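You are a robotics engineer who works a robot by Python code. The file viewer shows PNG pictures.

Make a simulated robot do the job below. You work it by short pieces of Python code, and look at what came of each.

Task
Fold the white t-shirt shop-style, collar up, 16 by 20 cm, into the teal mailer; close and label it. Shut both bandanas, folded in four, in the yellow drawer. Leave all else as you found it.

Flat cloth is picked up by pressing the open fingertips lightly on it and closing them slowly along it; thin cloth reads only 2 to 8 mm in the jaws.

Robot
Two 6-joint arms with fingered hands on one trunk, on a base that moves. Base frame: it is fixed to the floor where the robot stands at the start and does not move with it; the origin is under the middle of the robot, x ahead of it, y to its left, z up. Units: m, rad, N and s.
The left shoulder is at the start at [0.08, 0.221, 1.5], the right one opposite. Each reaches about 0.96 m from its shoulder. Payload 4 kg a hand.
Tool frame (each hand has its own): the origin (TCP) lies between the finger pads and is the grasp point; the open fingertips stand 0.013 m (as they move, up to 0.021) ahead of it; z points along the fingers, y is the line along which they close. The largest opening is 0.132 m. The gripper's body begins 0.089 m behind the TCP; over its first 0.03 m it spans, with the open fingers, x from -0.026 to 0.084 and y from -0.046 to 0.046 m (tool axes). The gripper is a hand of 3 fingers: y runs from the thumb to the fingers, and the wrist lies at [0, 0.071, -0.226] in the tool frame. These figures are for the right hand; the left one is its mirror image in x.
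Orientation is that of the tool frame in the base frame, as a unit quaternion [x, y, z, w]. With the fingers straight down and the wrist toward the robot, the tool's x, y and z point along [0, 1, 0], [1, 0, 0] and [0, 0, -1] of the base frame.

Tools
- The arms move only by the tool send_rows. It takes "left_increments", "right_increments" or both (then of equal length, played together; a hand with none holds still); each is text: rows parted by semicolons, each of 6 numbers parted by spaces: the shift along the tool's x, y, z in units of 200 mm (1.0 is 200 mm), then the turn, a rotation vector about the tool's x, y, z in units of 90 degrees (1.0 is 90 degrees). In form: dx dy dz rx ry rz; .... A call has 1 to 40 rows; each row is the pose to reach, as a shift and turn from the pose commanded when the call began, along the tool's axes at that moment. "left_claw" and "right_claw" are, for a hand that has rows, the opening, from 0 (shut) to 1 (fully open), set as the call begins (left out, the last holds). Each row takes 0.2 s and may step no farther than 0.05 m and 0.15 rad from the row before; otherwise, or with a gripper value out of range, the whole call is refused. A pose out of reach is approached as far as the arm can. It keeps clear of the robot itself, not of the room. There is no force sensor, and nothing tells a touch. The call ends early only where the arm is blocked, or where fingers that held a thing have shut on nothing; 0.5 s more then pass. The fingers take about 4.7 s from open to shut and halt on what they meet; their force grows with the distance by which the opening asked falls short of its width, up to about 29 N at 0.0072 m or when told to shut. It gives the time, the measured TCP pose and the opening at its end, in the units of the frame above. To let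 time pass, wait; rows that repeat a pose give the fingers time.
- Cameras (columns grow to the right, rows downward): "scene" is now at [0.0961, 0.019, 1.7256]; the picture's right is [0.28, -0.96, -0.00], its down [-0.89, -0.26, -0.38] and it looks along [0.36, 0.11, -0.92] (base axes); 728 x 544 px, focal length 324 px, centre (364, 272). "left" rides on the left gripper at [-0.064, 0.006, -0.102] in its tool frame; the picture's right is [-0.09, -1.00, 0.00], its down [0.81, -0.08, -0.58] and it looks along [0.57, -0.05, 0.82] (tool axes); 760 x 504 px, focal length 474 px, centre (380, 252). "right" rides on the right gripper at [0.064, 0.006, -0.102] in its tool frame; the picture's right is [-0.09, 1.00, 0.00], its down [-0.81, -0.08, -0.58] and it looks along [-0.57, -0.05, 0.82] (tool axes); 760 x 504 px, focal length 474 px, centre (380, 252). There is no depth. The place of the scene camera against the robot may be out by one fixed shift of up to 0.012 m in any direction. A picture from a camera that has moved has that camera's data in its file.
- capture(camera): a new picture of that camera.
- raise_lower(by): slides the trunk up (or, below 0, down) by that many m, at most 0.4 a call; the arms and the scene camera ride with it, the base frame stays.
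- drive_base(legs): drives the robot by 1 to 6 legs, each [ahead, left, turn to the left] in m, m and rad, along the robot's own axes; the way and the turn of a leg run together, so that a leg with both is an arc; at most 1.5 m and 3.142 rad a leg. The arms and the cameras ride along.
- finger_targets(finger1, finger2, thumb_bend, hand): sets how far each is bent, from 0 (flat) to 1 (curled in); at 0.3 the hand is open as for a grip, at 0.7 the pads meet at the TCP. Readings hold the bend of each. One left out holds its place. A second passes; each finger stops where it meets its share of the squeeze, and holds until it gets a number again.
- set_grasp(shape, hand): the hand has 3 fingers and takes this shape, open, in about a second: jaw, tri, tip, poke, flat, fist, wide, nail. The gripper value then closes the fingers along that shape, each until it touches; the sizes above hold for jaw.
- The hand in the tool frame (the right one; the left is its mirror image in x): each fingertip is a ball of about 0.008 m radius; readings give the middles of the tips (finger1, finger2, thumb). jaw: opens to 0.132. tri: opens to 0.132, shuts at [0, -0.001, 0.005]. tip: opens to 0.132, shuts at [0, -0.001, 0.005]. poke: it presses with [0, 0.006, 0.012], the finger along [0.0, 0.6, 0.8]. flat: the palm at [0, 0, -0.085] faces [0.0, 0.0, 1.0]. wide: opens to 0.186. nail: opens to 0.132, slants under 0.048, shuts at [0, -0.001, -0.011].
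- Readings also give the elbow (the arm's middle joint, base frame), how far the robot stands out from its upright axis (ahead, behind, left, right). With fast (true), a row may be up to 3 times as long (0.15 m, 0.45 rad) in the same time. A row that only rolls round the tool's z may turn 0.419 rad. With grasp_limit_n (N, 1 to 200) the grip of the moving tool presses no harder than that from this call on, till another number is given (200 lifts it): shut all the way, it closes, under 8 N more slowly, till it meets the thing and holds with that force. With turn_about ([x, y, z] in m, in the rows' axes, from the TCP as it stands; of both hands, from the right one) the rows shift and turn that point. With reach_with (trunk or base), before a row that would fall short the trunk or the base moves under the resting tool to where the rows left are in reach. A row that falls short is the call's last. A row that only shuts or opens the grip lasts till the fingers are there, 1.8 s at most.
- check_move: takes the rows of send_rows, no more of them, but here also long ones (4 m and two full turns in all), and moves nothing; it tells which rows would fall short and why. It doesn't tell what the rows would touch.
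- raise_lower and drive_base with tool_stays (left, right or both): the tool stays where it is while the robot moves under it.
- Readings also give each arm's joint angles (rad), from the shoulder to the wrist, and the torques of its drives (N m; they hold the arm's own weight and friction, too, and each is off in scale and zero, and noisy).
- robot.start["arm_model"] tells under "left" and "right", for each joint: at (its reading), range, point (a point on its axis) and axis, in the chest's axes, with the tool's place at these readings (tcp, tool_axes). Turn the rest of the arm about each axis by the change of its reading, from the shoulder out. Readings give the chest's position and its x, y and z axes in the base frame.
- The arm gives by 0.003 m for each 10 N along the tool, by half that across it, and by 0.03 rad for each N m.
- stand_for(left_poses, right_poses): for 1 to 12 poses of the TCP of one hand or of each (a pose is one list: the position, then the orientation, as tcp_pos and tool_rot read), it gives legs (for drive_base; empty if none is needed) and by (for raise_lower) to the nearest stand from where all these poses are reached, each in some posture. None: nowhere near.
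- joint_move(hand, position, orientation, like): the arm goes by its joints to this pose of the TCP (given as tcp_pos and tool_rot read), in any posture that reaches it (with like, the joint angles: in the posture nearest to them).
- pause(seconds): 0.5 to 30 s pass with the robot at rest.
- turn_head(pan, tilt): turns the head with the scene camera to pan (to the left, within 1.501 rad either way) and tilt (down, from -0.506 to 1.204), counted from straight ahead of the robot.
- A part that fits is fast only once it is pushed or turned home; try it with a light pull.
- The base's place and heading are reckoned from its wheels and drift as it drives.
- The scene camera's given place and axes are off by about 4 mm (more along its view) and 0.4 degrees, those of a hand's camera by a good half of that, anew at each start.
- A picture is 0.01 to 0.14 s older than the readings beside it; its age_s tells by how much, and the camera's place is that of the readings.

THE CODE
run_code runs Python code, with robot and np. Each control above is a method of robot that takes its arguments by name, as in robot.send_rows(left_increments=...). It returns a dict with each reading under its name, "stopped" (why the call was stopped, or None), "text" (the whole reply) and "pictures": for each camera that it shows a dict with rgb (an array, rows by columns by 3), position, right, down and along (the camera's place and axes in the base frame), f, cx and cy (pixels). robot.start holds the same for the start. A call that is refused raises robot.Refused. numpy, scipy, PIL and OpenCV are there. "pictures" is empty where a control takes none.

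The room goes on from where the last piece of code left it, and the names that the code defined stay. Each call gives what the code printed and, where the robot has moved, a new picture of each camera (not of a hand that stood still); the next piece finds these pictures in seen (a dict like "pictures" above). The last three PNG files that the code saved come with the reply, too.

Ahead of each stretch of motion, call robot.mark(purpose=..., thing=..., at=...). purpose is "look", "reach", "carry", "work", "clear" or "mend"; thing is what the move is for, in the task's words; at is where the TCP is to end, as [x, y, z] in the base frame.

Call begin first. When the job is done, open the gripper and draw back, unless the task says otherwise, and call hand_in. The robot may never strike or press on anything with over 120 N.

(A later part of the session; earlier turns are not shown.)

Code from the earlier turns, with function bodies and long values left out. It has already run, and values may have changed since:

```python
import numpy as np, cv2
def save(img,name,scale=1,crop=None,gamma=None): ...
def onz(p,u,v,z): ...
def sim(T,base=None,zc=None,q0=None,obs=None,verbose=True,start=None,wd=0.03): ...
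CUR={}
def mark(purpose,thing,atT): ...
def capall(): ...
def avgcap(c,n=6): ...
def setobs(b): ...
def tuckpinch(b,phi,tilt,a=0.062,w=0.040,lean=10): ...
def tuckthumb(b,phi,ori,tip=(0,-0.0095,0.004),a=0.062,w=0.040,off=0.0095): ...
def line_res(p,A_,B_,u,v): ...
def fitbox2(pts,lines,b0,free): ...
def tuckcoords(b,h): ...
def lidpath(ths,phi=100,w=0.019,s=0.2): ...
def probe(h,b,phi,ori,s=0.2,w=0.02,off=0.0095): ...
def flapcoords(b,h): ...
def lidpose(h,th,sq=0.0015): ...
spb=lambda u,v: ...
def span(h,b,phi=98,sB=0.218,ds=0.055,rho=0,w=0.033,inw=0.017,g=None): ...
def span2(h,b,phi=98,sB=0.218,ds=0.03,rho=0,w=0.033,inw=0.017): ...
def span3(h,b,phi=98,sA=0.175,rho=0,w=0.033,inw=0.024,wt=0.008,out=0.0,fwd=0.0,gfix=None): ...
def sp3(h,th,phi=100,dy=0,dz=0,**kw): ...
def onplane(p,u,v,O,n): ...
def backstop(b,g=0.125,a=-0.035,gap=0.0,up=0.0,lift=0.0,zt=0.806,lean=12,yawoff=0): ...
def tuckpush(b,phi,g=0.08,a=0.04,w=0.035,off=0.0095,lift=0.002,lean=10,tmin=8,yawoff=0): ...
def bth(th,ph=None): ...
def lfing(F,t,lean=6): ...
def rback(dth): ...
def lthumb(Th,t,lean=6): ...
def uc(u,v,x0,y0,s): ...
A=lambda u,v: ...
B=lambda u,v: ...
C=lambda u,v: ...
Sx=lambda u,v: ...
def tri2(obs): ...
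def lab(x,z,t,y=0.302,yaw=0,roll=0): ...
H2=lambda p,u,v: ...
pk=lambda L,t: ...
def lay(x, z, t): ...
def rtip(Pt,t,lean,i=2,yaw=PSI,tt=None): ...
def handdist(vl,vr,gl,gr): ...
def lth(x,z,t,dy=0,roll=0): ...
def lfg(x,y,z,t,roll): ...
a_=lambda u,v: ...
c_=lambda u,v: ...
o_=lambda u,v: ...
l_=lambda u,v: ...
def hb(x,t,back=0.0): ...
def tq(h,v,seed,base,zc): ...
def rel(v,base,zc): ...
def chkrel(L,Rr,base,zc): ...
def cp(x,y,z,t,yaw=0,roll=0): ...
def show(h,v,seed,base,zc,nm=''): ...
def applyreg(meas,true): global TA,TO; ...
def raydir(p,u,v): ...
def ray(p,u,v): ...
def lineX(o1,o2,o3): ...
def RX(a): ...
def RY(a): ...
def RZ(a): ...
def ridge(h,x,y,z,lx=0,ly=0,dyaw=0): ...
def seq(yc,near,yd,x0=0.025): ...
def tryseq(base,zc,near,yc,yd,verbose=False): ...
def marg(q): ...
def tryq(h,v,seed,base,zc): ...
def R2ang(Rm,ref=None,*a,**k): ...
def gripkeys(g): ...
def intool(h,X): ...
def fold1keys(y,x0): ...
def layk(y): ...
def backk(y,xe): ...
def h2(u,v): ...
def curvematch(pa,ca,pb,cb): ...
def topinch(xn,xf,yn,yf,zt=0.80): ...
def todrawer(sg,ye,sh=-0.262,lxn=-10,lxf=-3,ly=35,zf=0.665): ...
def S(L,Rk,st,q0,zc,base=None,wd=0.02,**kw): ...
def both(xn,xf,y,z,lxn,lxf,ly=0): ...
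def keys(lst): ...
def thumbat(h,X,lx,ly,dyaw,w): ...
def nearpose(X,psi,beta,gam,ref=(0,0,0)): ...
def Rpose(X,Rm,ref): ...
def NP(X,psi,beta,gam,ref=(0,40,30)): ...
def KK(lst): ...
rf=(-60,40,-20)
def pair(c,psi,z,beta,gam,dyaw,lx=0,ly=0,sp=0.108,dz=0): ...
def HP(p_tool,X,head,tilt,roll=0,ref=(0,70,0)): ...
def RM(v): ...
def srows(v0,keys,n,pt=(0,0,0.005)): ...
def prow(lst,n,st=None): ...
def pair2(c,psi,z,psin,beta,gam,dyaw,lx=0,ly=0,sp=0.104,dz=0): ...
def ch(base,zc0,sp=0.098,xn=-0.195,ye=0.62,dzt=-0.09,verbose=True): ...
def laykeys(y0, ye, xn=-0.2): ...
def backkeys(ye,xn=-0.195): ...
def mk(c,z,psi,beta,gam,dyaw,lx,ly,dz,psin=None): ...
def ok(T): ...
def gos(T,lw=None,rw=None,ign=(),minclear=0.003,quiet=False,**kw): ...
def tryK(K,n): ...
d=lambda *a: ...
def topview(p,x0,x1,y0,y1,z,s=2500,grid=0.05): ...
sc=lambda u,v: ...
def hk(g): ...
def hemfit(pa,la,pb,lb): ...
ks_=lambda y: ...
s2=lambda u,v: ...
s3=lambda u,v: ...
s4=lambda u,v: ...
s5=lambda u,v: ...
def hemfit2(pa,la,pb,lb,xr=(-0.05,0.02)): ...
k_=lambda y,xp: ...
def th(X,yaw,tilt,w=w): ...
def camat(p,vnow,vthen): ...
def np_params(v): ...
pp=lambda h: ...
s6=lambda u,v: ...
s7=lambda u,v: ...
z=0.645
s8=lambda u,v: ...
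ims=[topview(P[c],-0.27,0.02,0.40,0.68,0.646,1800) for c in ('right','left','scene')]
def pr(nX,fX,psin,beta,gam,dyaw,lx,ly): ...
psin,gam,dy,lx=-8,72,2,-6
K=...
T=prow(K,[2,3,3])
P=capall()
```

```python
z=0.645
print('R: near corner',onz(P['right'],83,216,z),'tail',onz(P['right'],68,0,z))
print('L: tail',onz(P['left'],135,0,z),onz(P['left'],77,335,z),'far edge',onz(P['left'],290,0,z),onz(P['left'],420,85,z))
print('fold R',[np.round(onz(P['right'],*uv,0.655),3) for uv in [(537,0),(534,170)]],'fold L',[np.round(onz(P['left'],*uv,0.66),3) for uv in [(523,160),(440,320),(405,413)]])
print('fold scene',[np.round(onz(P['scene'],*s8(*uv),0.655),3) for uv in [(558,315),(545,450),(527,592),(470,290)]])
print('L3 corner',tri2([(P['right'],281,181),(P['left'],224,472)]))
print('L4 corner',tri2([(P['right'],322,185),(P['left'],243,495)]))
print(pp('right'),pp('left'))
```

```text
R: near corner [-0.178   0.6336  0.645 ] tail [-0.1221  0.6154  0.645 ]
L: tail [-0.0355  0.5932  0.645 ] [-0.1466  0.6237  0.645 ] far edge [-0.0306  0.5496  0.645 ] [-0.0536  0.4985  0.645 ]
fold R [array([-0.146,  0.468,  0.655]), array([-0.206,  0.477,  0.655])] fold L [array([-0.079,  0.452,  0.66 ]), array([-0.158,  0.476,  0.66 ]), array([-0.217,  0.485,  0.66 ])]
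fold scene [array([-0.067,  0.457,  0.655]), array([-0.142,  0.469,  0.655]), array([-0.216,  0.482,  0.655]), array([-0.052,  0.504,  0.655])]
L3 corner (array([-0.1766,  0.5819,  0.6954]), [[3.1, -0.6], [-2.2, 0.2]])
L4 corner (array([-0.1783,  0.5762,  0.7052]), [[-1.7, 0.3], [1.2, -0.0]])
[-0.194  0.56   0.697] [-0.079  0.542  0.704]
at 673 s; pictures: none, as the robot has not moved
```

```python
for psin,beta,gam,dy,lx,ly in ((-8,66,71,2,-7,28),(-8,70,70,0,-8,26),(-6,72,70,0,-8,28),(-8,72,69,-4,-9,26)):
    print('==',psin,beta,gam,dy,lx,ly)
    K=[pr([-0.188,0.590,0.685],[-0.075,0.562,0.688],psin,beta,gam,dy,lx,ly),pr([-0.185,0.602,0.667],[-0.072,0.571,0.668],psin,beta,gam,dy,lx,ly)]
    T=prow(K,[2,2]); sim(T,wd=0.02)
```

```text
== -8 66 71 2 -7 28
rows 4
  left {'err': 0.0, 'marg': 0.83, 'dq': 0.09, 'j4': 0.865, 'at': (3, 4)} q [-0.21  0.12  0.    0.87  1.42 -1.09  0.98]
  right {'err': 0.0, 'marg': 0.465, 'dq': 0.057, 'j4': 1.27, 'at': (3, 7)} q [-0.95 -0.05  0.    1.27 -0.11 -0.84  2.54]
  clear {'arms': (0.007, 2, 'neck', 'cam'), 'table': (0.007, 3, 'left', 'cam'), 'dfront': (0.01, 3, 'right', 'palm'), 'handle': (0.073, 0, 'right', 'f'), 'dleft': (0.021, 3, 'right', 'th'), 'dfloor': (0.007, 3, 'left', 'f')}
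== -8 70 70 0 -8 26
rows 4
  left {'err': 0.0, 'marg': 0.856, 'dq': 0.082, 'j4': 0.891, 'at': (3, 4)} q [-0.22  0.12  0.    0.89  1.37 -1.08  1.  ]
  right {'err': 0.0, 'marg': 0.49, 'dq': 0.065, 'j4': 1.315, 'at': (3, 7)} q [-0.94 -0.09  0.    1.31 -0.08 -0.77  2.51]
  clear {'arms': (0.01, 3, 'neck', 'cam'), 'table': (0.008, 3, 'left', 'cam'), 'dfront': (0.01, 3, 'right', 'palm'), 'handle': (0.072, 0, 'right', 'f'), 'dleft': (0.023, 3, 'right', 'th'), 'dfloor': (0.008, 3, 'left', 'f')}
== -6 72 70 0 -8 28
rows 4
  left {'err': 0.0, 'marg': 0.819, 'dq': 0.102, 'j4': 0.854, 'at': (3, 4)} q [-0.2   0.13  0.    0.85  1.41 -1.11  0.95]
  right {'err': 0.0, 'marg': 0.568, 'dq': 0.083, 'j4': 1.34, 'at': (0, 7)} q [-0.92 -0.12  0.    1.34 -0.03 -0.74  2.43]
  clear {'arms': (0.012, 0, 'neck', 'cam'), 'table': (0.007, 3, 'left', 'cam'), 'dfront': (0.01, 3, 'right', 'palm'), 'handle': (0.072, 0, 'right', 'f'), 'dleft': (0.025, 3, 'right', 'th'), 'dfloor': (0.007, 3, 'left', 'f')}
== -8 72 69 -4 -9 26
rows 4
  left {'err': 0.0, 'marg': 0.822, 'dq': 0.102, 'j4': 0.857, 'at': (3, 4)} q [-0.21  0.14  0.    0.86  1.35 -1.13  0.95]
  right {'err': 0.0, 'marg': 0.497, 'dq': 0.088, 'j4': 1.334, 'at': (3, 7)} q [-0.94 -0.12  0.    1.33 -0.08 -0.73  2.5 ]
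  clear {'arms': (0.014, 0, 'neck', 'cam'), 'table': (0.007, 3, 'left', 'cam'), 'dfront': (0.01, 3, 'right', 'palm'), 'handle': (0.072, 0, 'right', 'f'), 'dleft': (0.024, 3, 'right', 'th'), 'dfloor': (0.008, 3, 'left', 'f')}
at 673 s; pictures: none, as the robot has not moved
```

```python
psin,beta,gam,dy,lx,ly=-8,65,70,0,-8,28
K=[pr([-0.188,0.592,0.686],[-0.075,0.563,0.689],psin,beta,gam,dy,lx,ly),pr([-0.185,0.603,0.668],[-0.072,0.571,0.669],psin,beta,gam,dy,lx,ly)]
T=prow(K,[3,2]); gos(T)
P=capall(); P['scene']=avgcap('scene',4)
save(P['scene']['rgb'],'s.png',6,crop=(310,260,470,390))
save(P['left']['rgb'],'l.png',2,gamma=0.5)
save(P['right']['rgb'],'r.png',2,gamma=0.55)
```

```text
rows 5
  left {'err': 0.0, 'marg': 0.827, 'dq': 0.073, 'j4': 0.862, 'at': (4, 4)} q [-0.2   0.12  0.    0.86  1.41 -1.11  0.96]
  right {'err': 0.0, 'marg': 0.444, 'dq': 0.057, 'j4': 1.261, 'at': (4, 7)} q [-0.97 -0.04  0.    1.26 -0.14 -0.85  2.56]
  clear {'arms': (0.009, 3, 'neck', 'cam'), 'table': (0.008, 4, 'left', 'cam'), 'dfront': (0.008, 4, 'right', 'palm'), 'handle': (0.074, 0, 'right', 'f'), 'dleft': (0.019, 4, 'right', 'palm'), 'dfloor': (0.013, 4, 'left', 'f')}
left T [-0.0727  0.573   0.6734] [ 90.    8.1 -27.9] err mm [-0.  -0.4  0. ] w 0.0 bend [0.73, 0.72, 0.74]
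right T [-0.1872  0.6054  0.6718] [-97.6  16.4 -27.3] err mm [-0.8  0.2 -0.5] w 0.0 bend [0.7, 0.72, 0.7]
t 674.6 base T [-0.5287  0.5927] -0.0043 chest z 1.4275
at 675 s; pictures: scene, right, left, s.png, l.png, r.png
```

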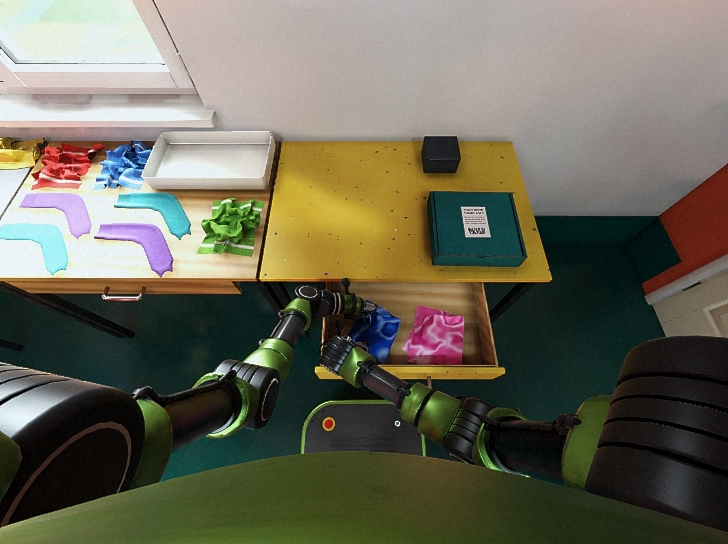

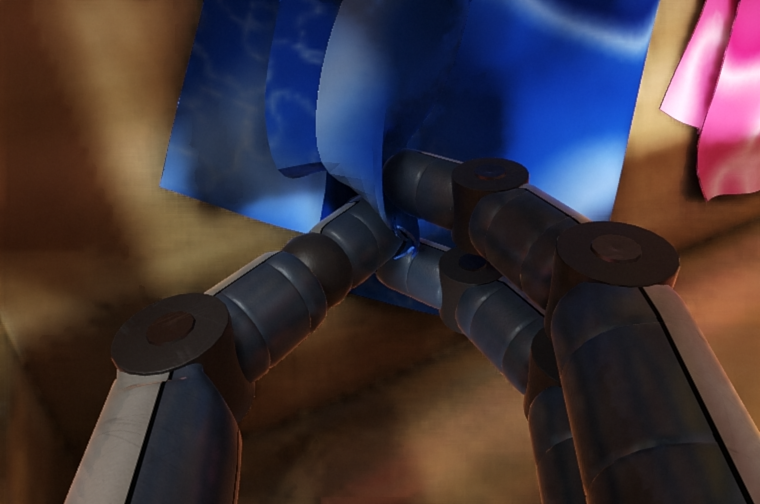

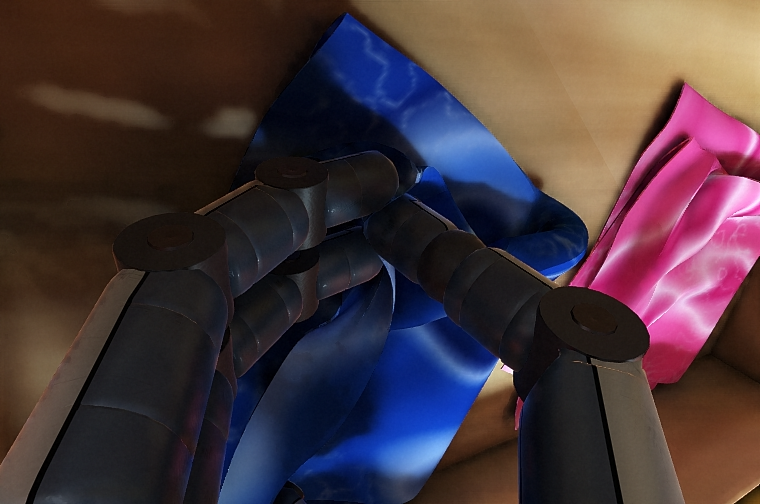

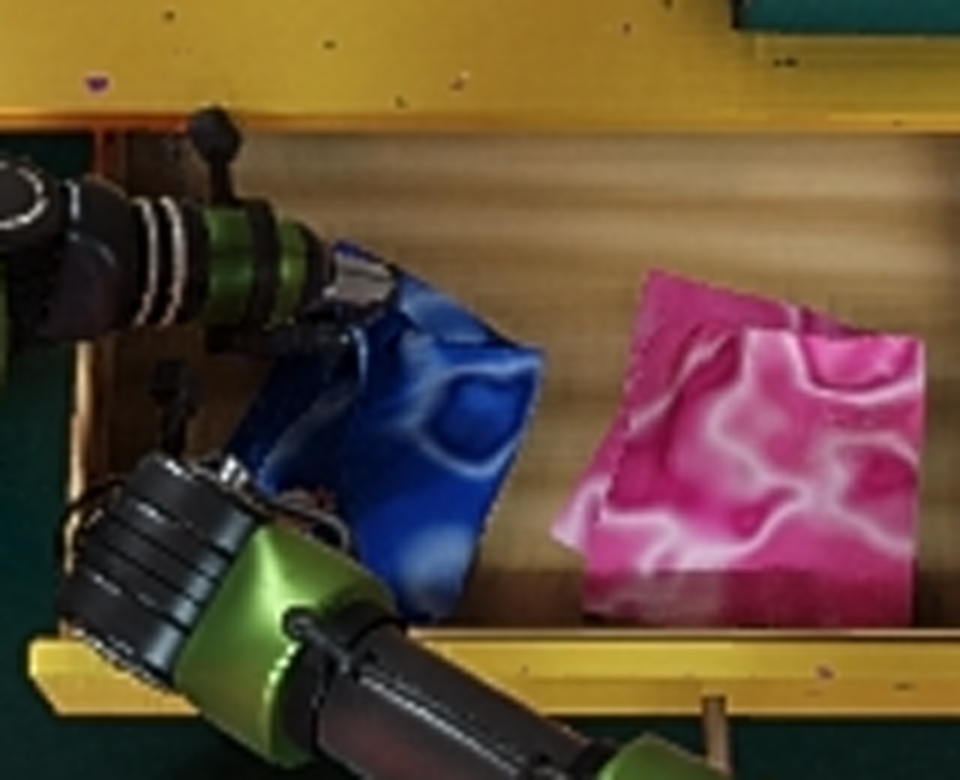

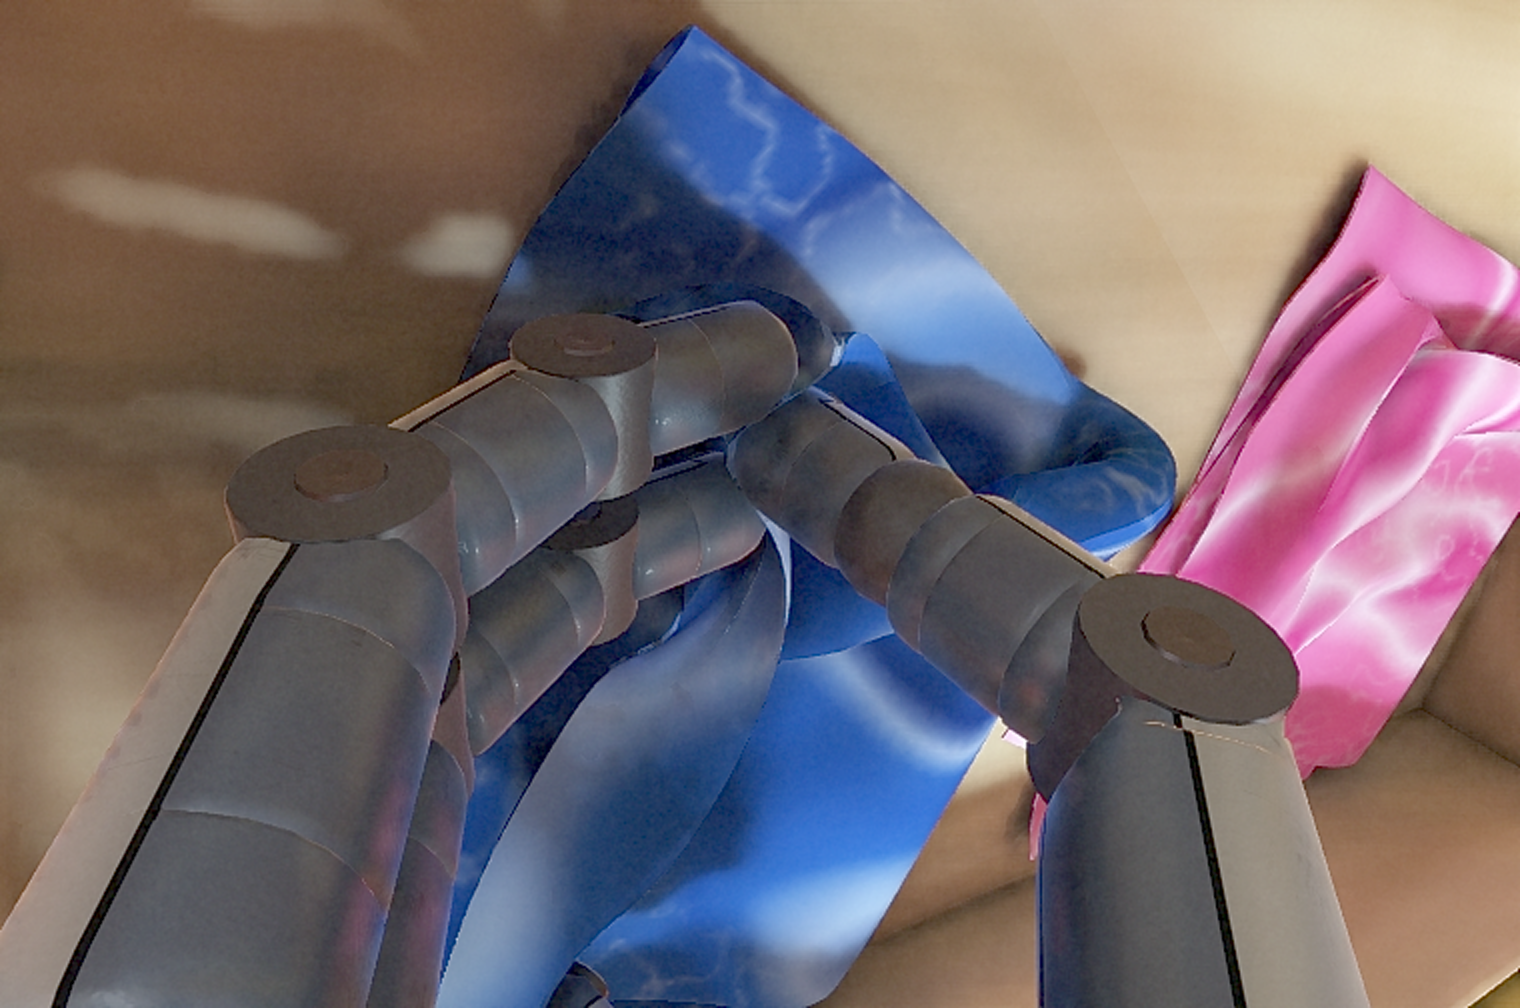

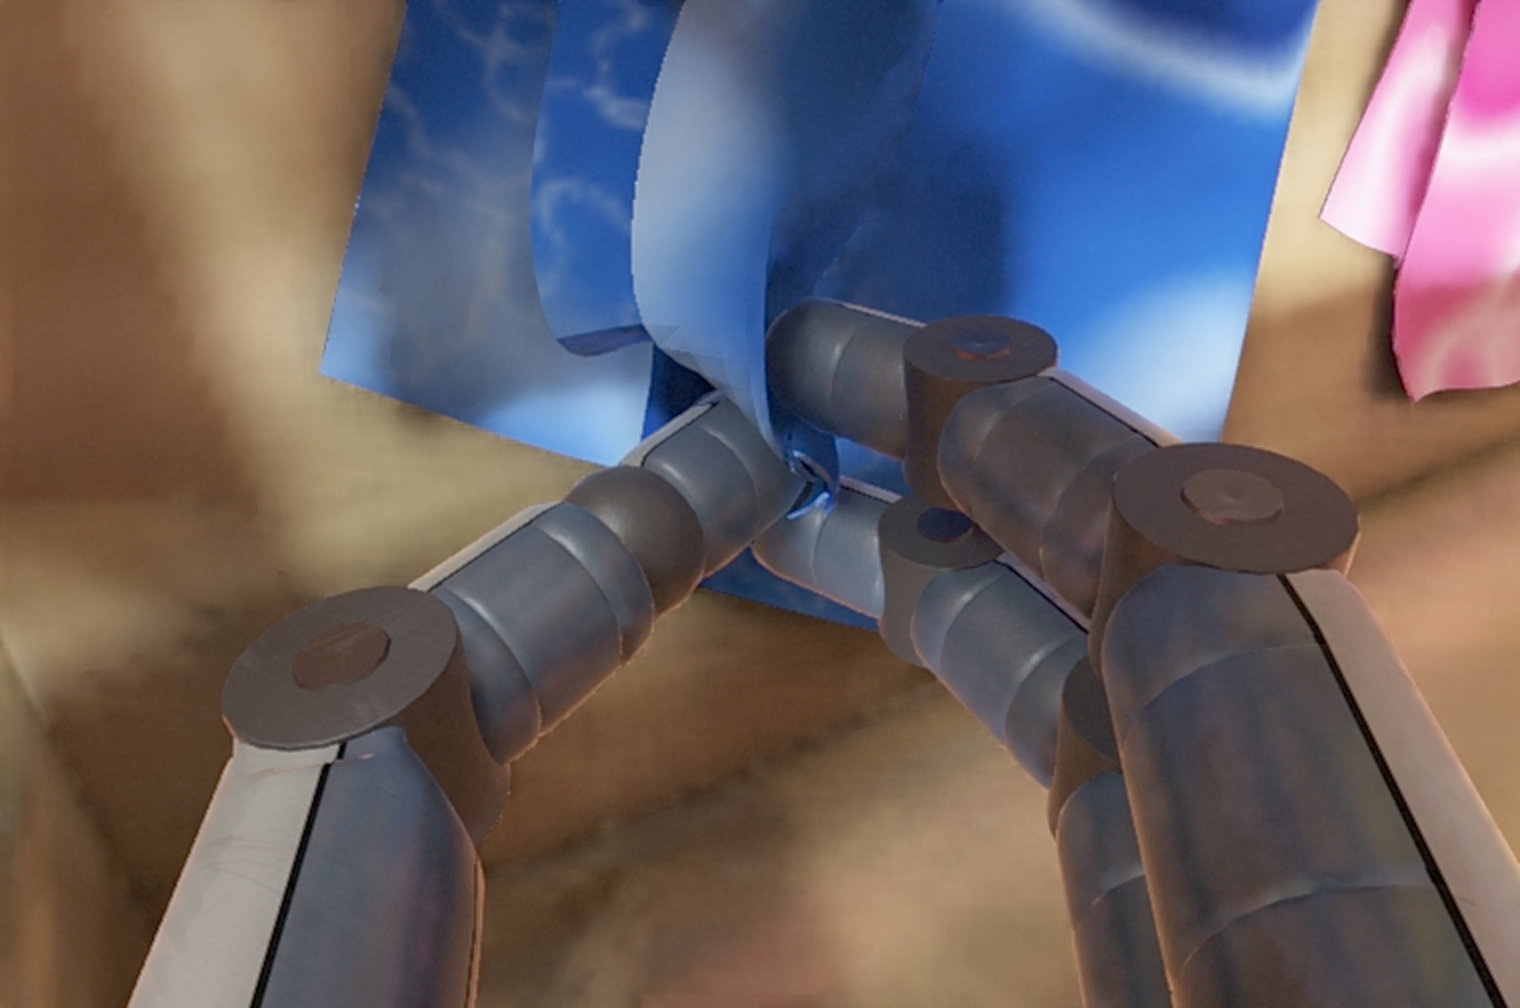

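```python
z=0.645
print('R: near corner',onz(P['right'],160,186,z),'tail',onz(P['right'],202,0,z),'near edge',onz(P['right'],305,232,z))
print('L: far corner',onz(P['left'],347,13,0.65),'tail',onz(P['left'],235,185,z),'far edge',onz(P['left'],480,122,0.65),onz(P['left'],535,188,0.65))
print('fold R',[np.round(onz(P['right'],*uv,0.655),3) for uv in [(659,0),(612,220)]],'fold L',[np.round(onz(P['left'],*uv,0.66),3) for uv in [(588,245),(500,360),(412,500)]])
print('fold scene',[np.round(onz(P['scene'],*s8(*uv),0.655),3) for uv in [(543,352),(500,490),(453,618),(342,242)]])
print('L3 corner',[np.round(onz(P['right'],281,172,zz),3) for zz in (0.66,0.667,0.675)])
print('L4 corner',[np.round(onz(P['right'],322,166,zz),3) for zz in (0.67,0.677)])
ims=[topview(P[c],-0.27,0.02,0.42,0.70,0.648,1800) for c in ('right','left','scene')]
save(np.hstack(ims),'t.png',1,gamma=0.6)
```

```text
R: near corner [-0.1636  0.6523  0.645 ] tail [-0.123   0.6287  0.645 ] near edge [-0.1865  0.6193  0.645 ]
L: far corner [-0.0231  0.572   0.65  ] tail [-0.0682  0.6008  0.645 ] far edge [-0.0514  0.5217  0.65  ] [-0.0774  0.4878  0.65  ]
fold R [array([-0.144,  0.484,  0.655]), array([-0.214,  0.511,  0.655])] fold L [array([-0.102,  0.458,  0.66 ]), array([-0.153,  0.494,  0.66 ]), array([-0.227,  0.529,  0.66 ])]
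fold scene [array([-0.088,  0.467,  0.655]), array([-0.163,  0.494,  0.655]), array([-0.228,  0.521,  0.655]), array([-0.023,  0.574,  0.655])]
L3 corner [array([-0.166,  0.624,  0.66 ]), array([-0.166,  0.625,  0.667]), array([-0.165,  0.627,  0.675])]
L4 corner [array([-0.166,  0.616,  0.67 ]), array([-0.166,  0.618,  0.677])]
at 675 s; pictures: t.png
```

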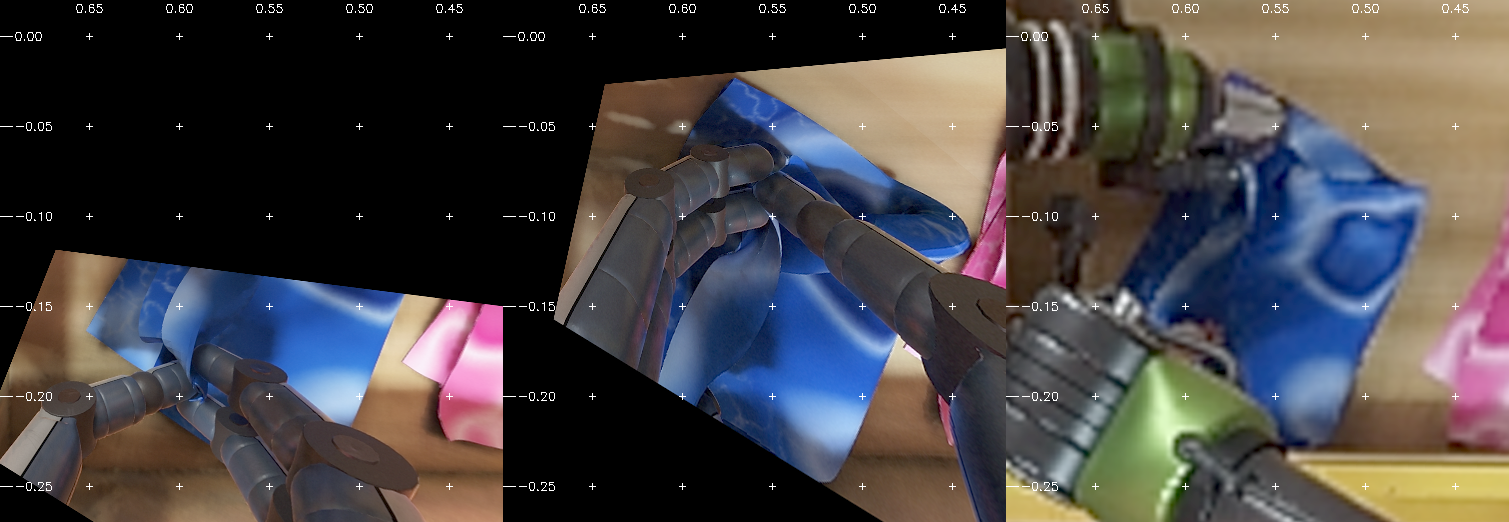

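```python
def relrows(v0,ds): return np.array([v0+d(*x) for x in ds])
for psin,beta,gam,dy,lx,ly in ((-8,76,68,0,-8,28),(-10,80,67,0,-8,28),(-4,78,69,0,-8,28)):
    print('==',psin,beta,gam,dy,lx,ly)
    K=[pr([-0.177,0.622,0.664],[-0.071,0.567,0.666],psin,beta,gam,dy,lx,ly)]
    T=prow(K,[4]); q,res,m=sim(T,wd=0.0)
    L0,R0=T['left'][-1],T['right'][-1]
    T2={'left':relrows(L0,[(0,0,0.002),(0,0.015,0.005),(0.0,0.035,0.012),(0,0.05,0.03),(0,0.06,0.06),(0,0.07,0.1)]),'right':relrows(R0,[(0,0,0.002),(-0.006,0.006,0.006),(-0.014,0.012,0.016),(-0.02,0.014,0.035),(-0.025,0.01,0.065,0,0,3),(-0.03,0.0,0.1,0,0,8)])}
    sim(T2,wd=0.022,q0=q,start={'left':L0,'right':R0})
```

```text
== -8 76 68 0 -8 28
rows 4
  left {'err': 0.0, 'marg': 0.796, 'dq': 0.016, 'j4': 0.83, 'at': (3, 4)} q [-0.21  0.14  0.    0.83  1.42 -1.1   0.94]
  right {'err': 0.0, 'marg': 0.454, 'dq': 0.054, 'j4': 1.275, 'at': (0, 7)} q [-0.94 -0.1   0.    1.3  -0.06 -0.64  2.5 ]
  clear {'arms': (0.008, 2, 'neck', 'cam'), 'table': (0.006, 3, 'left', 'cam'), 'dfront': (0.009, 0, 'right', 'palm'), 'dleft': (0.007, 3, 'right', 'th'), 'dfloor': (0.01, 3, 'left', 'f')}
rows 6
  left {'err': 0.0, 'marg': 0.639, 'dq': 0.178, 'j4': 0.846, 'at': (5, 6)} q [-0.01 -0.05  0.    1.4   1.23 -1.37  1.27]
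  right {'err': 0.0, 'marg': 0.398, 'dq': 0.173, 'j4': 1.307, 'at': (3, 7)} q [-0.96 -0.3   0.    1.77  0.03 -0.81  2.5 ]
  clear {'arms': (0.009, 0, 'neck', 'cam'), 'table': (0.007, 0, 'left', 'cam'), 'dfront': (0.014, 1, 'right', 'palm'), 'dleft': (-0.005, 2, 'right', 'th'), 'dfloor': (0.007, 0, 'left', 'f')}
== -10 80 67 0 -8 28
rows 4
  left {'err': 0.0, 'marg': 0.796, 'dq': 0.016, 'j4': 0.83, 'at': (3, 4)} q [-0.21  0.14  0.    0.83  1.42 -1.1   0.94]
  right {'err': 0.0, 'marg': 0.444, 'dq': 0.077, 'j4': 1.284, 'at': (0, 7)} q [-0.93 -0.13  0.    1.32 -0.07 -0.56  2.54]
  clear {'arms': (0.009, 0, 'neck', 'cam'), 'table': (0.006, 3, 'left', 'cam'), 'dfront': (0.01, 0, 'right', 'palm'), 'dleft': (0.009, 3, 'right', 'th'), 'dfloor': (0.01, 3, 'left', 'f')}
rows 6
  left {'err': 0.0, 'marg': 0.639, 'dq': 0.178, 'j4': 0.846, 'at': (5, 6)} q [-0.01 -0.05  0.    1.4   1.23 -1.37  1.27]
  right {'err': 0.0, 'marg': 0.345, 'dq': 0.167, 'j4': 1.327, 'at': (3, 7)} q [-0.96 -0.33  0.    1.78  0.02 -0.72  2.54]
  clear {'arms': (0.012, 0, 'neck', 'cam'), 'table': (0.007, 0, 'left', 'cam'), 'dfront': (0.014, 0, 'right', 'palm'), 'dleft': (-0.003, 2, 'right', 'th'), 'dfloor': (0.007, 0, 'left', 'f')}
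== -4 78 69 0 -8 28
rows 4
  left {'err': 0.0, 'marg': 0.796, 'dq': 0.016, 'j4': 0.83, 'at': (3, 4)} q [-0.21  0.14  0.    0.83  1.42 -1.1   0.94]
  right {'err': 0.0, 'marg': 0.489, 'dq': 0.078, 'j4': 1.284, 'at': (0, 7)} q [-0.9  -0.12  0.    1.32  0.08 -0.62  2.32]
  clear {'arms': (0.008, 3, 'neck', 'cam'), 'table': (0.006, 3, 'left', 'cam'), 'dfront': (0.01, 0, 'right', 'palm'), 'dleft': (0.009, 3, 'right', 'th'), 'dfloor': (0.01, 3, 'left', 'f')}
rows 6
  left {'err': 0.0, 'marg': 0.639, 'dq': 0.178, 'j4': 0.846, 'at': (5, 6)} q [-0.01 -0.05  0.    1.4   1.23 -1.37  1.27]
  right {'err': 0.0, 'marg': 0.552, 'dq': 0.166, 'j4': 1.333, 'at': (3, 7)} q [-0.92 -0.32  0.    1.79  0.15 -0.78  2.34]
  clear {'arms': (0.008, 0, 'neck', 'cam'), 'table': (0.007, 0, 'left', 'cam'), 'dfront': (0.015, 1, 'right', 'palm'), 'dleft': (-0.003, 2, 'right', 'th'), 'dfloor': (0.007, 0, 'left', 'f')}
at 675 s; pictures: none, as the robot has not moved
```

```python
K=[pr([-0.177,0.621,0.663],[-0.072,0.567,0.666],-8,79,68,0,-8,28)]
T=prow(K,[5]); gos(T)
P=capall(); P['scene']=avgcap('scene',4)
print('R: near corner',onz(P['right'],160,186,0.645))
ims=[topview(P[c],-0.27,0.02,0.42,0.70,0.648,1800) for c in ('right','left','scene')]
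save(np.hstack(ims),'t.png',1,gamma=0.6)
save(P['right']['rgb'],'r.png',2,gamma=0.55)
```

```text
rows 5
  left {'err': 0.0, 'marg': 0.8, 'dq': 0.018, 'j4': 0.835, 'at': (4, 4)} q [-0.21  0.14  0.    0.84  1.42 -1.09  0.94]
  right {'err': 0.0, 'marg': 0.457, 'dq': 0.055, 'j4': 1.279, 'at': (0, 7)} q [-0.92 -0.12  0.    1.32 -0.   -0.59  2.46]
  clear {'arms': (0.009, 4, 'neck', 'cam'), 'table': (0.007, 4, 'left', 'cam'), 'dfront': (0.009, 0, 'right', 'palm'), 'dleft': (0.01, 4, 'right', 'th'), 'dfloor': (0.01, 4, 'left', 'f')}
left T [-0.0729  0.5692  0.6703] [ 90.    8.  -27.8] err mm [-0.2 -0.2 -0.1] w 0.0 bend [0.73, 0.72, 0.74]
right T [-0.1791  0.6214  0.6667] [-98.7  20.2 -14.3] err mm [-0.4 -0.7 -0.9] w 0.0 bend [0.7, 0.72, 0.7]
t 676.0 base T [-0.5287  0.5927] -0.0043 chest z 1.4275
R: near corner [-0.1544  0.6756  0.645 ]
at 676 s; pictures: scene, right, left, t.png, r.png
```

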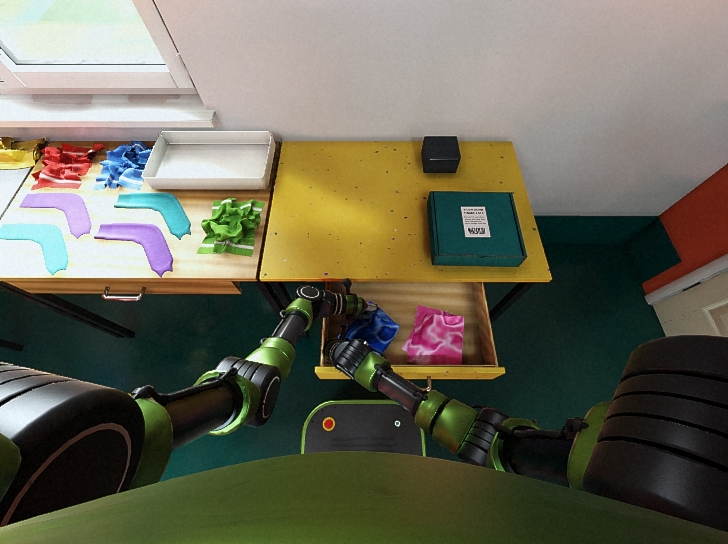

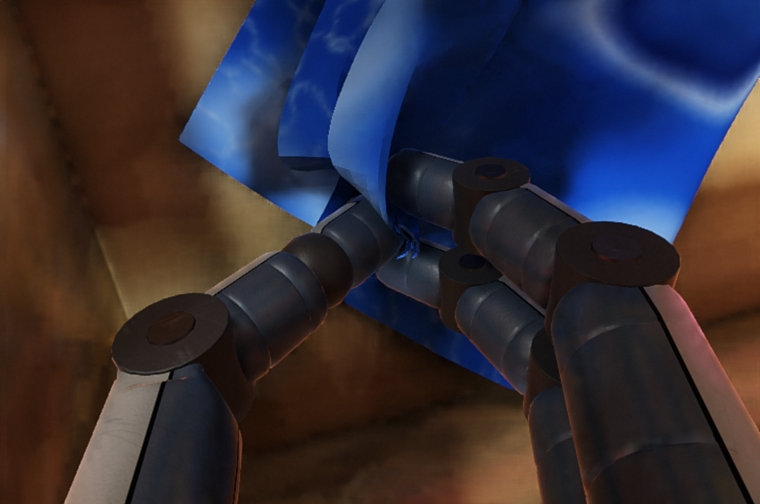

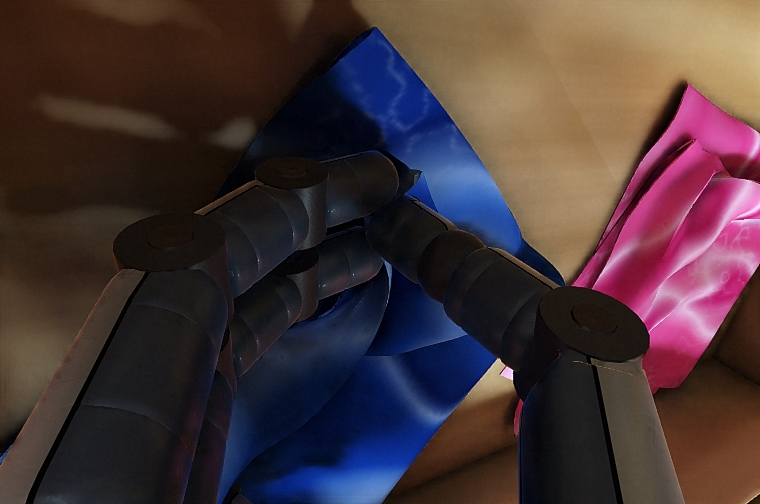

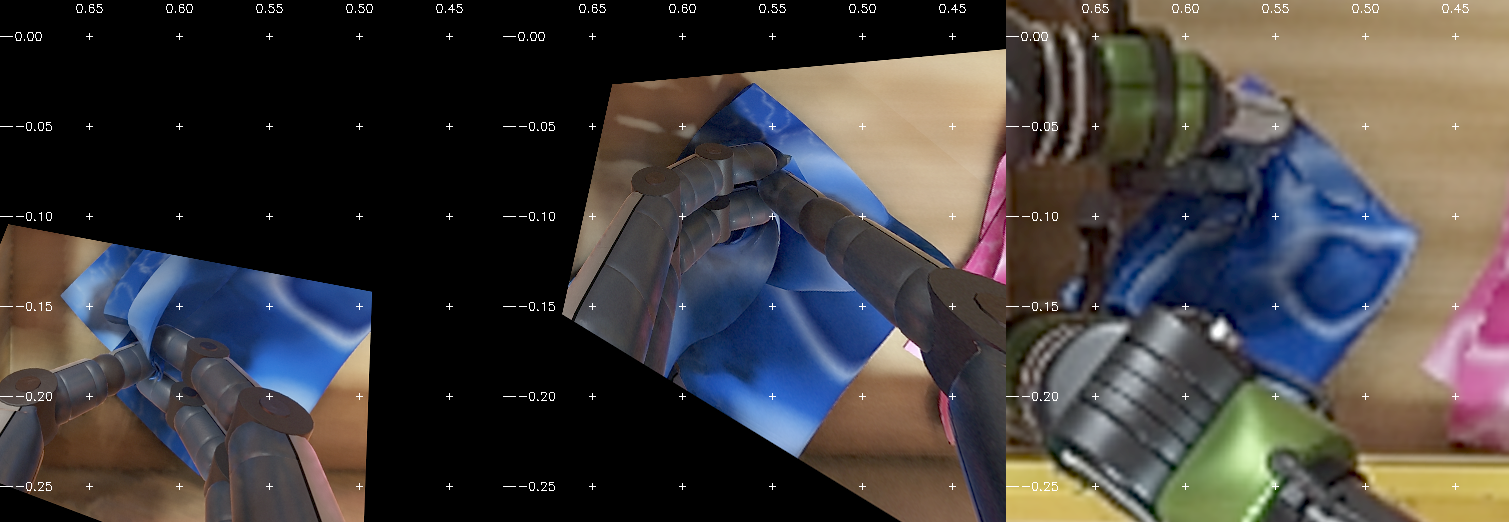

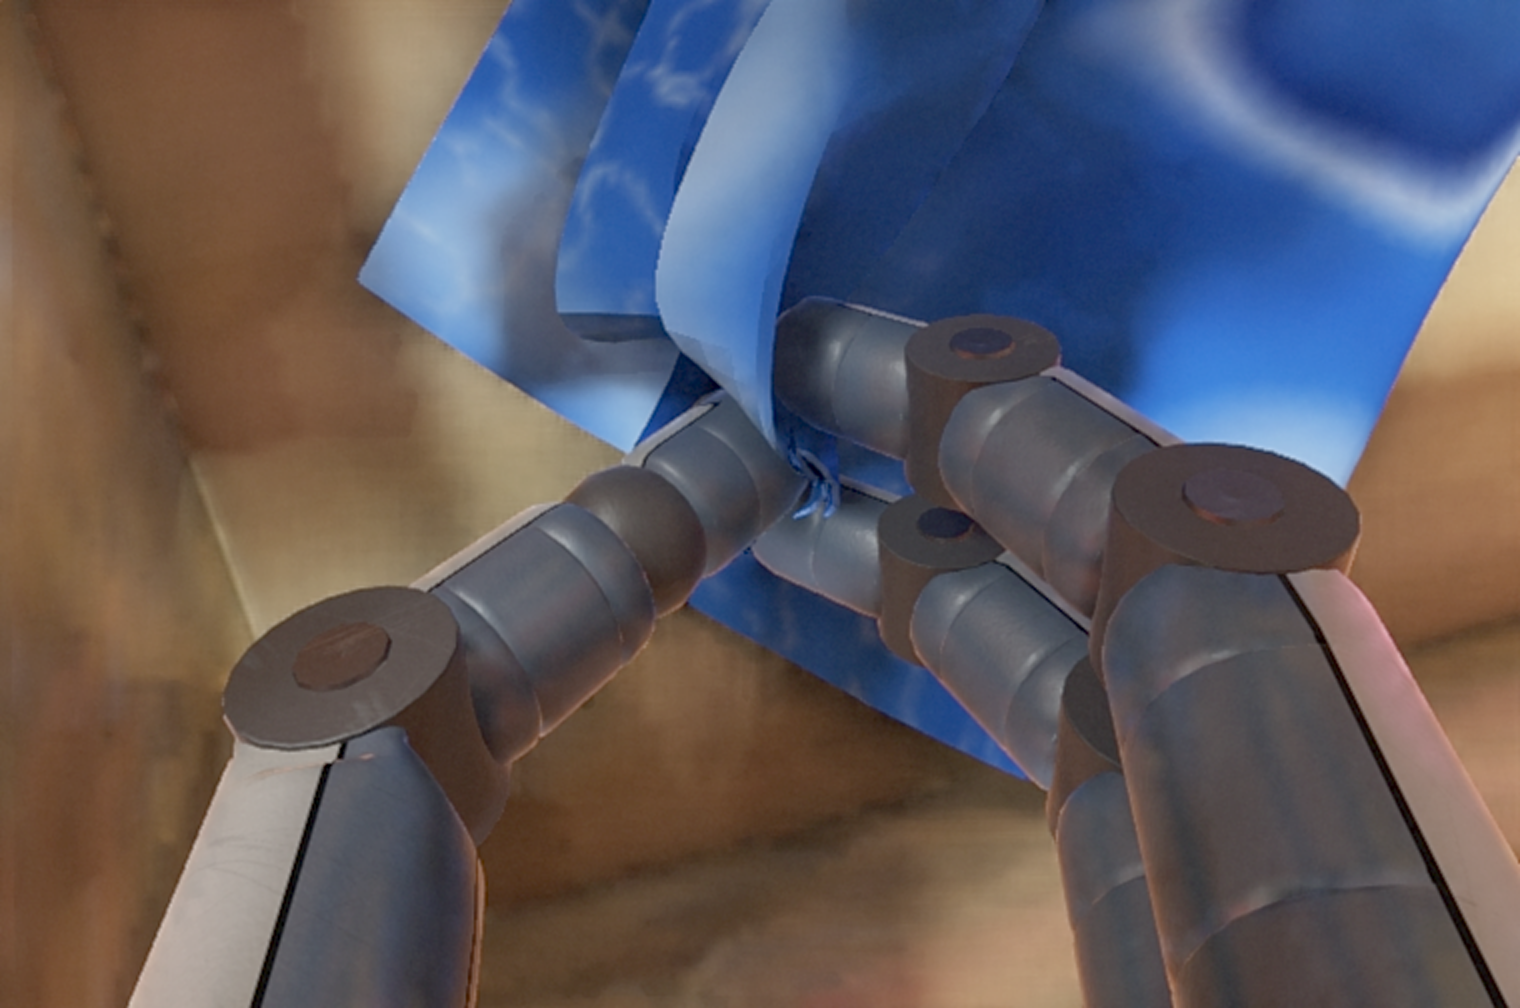

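```python
L0,R0=CUR['left'].copy(),CUR['right'].copy()
T={'left':relrows(L0,[(0,0,0.002)]*3+[(0,0.014,0.005),(0.0,0.032,0.011),(0,0.048,0.026),(0,0.06,0.055),(-0.002,0.07,0.09),(-0.004,0.08,0.125),(-0.004,0.09,0.155),(-0.004,0.095,0.175)]),
   'right':relrows(R0,[(0,-0.001,0.001)]*3+[(-0.008,0.002,0.005),(-0.017,0.004,0.014),(-0.022,0.003,0.033,0,0,2),(-0.026,-0.004,0.065,1,1,7),(-0.028,-0.02,0.10,3,3,12),(-0.028,-0.045,0.13,5,5,16),(-0.026,-0.075,0.16,7,7,19),(-0.024,-0.105,0.18,9,9,21)])}
mark('clear','blue bandana',T['right'][-1])
gos(T,lw=0.022,rw=0.022,minclear=0.002)
P=capall(); P['scene']=avgcap('scene',4)
ims=[topview(P[c],-0.27,0.02,0.42,0.70,0.65,1800) for c in ('right','left','scene')]
save(np.hstack(ims),'t.png',1,gamma=0.6)
```

```text
rows 11
  left {'err': 0.0, 'marg': 0.49, 'dq': 0.166, 'j4': 0.85, 'at': (10, 6)} q [ 0.06 -0.11  0.    1.68  1.19 -1.52  1.46]
  right {'err': 0.0, 'marg': 0.439, 'dq': 0.286, 'j4': 1.323, 'at': (10, 4)} q [-0.37 -0.64  0.    2.13  0.78 -0.87  1.44]
  clear {'arms': (0.009, 0, 'neck', 'cam'), 'table': (0.007, 0, 'left', 'cam'), 'dfront': (0.012, 3, 'right', 'palm'), 'dleft': (0.004, 5, 'left', 'f'), 'dfloor': (0.007, 2, 'left', 'f')}
left T [-0.0767  0.6644  0.8451] [ 90.    8.1 -27.8] err mm [ 0.   0.1 -0.3] w 0.0223 bend [0.63, 0.64, 0.64]
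right T [-0.2037  0.5175  0.8475] [-89.5  29.4   7.1] err mm [-1.   0.4 -0.1] w 0.0223 bend [0.63, 0.64, 0.63]
t 678.8 base T [-0.5287  0.5927] -0.0043 chest z 1.4275
at 679 s; pictures: scene, right, left, t.png
```

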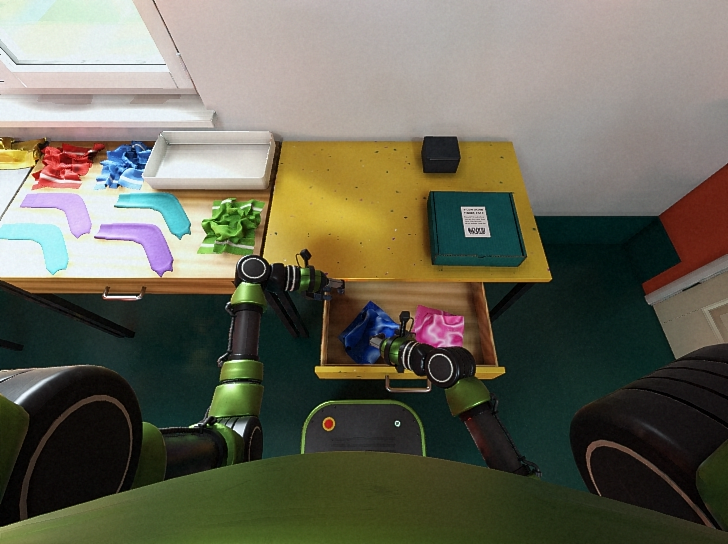

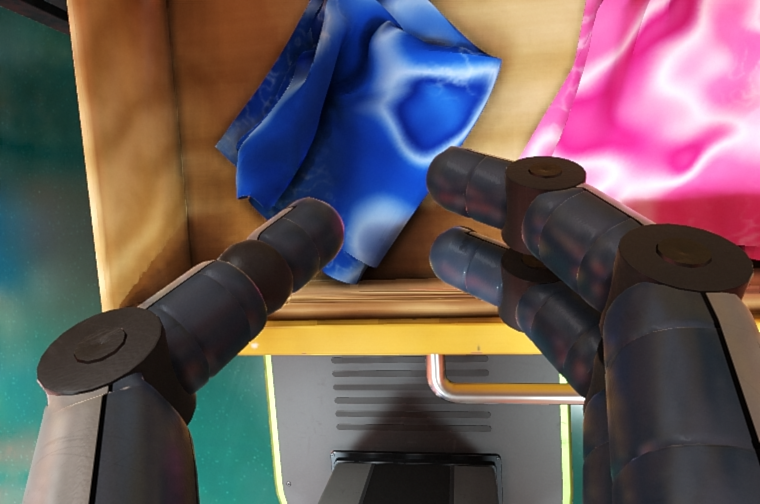

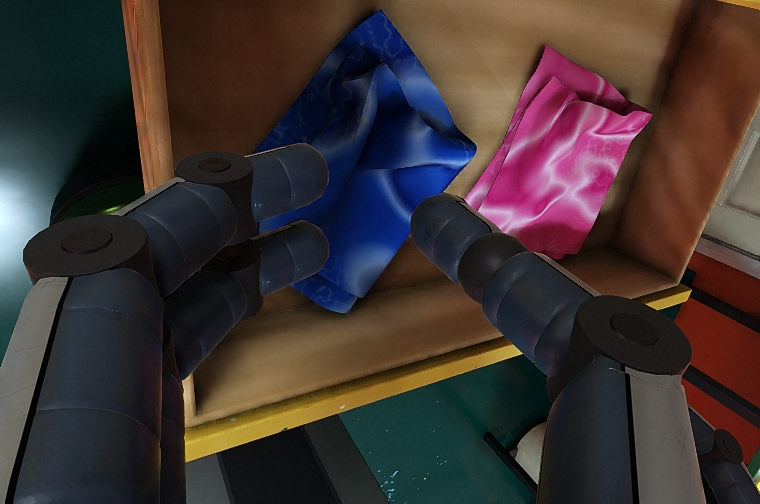

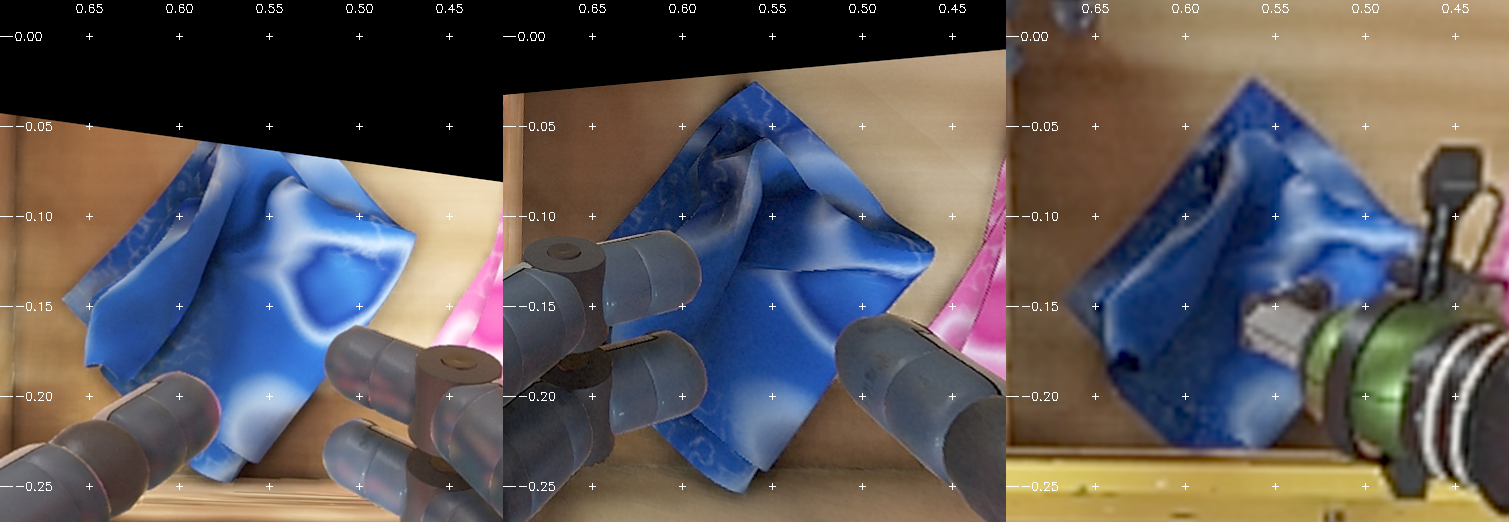

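```python
Pr=avgcap('right',4); Pl=avgcap('left',4)
save(Pr['rgb'],'r.png',4,crop=(190,0,520,300),gamma=0.55)
save(Pl['rgb'],'l.png',4,crop=(230,0,500,330),gamma=0.5)
save(P['scene']['rgb'],'s.png',12,crop=(330,290,420,375),gamma=0.6)
```

```text
at 679 s; pictures: r.png, l.png, s.png
```

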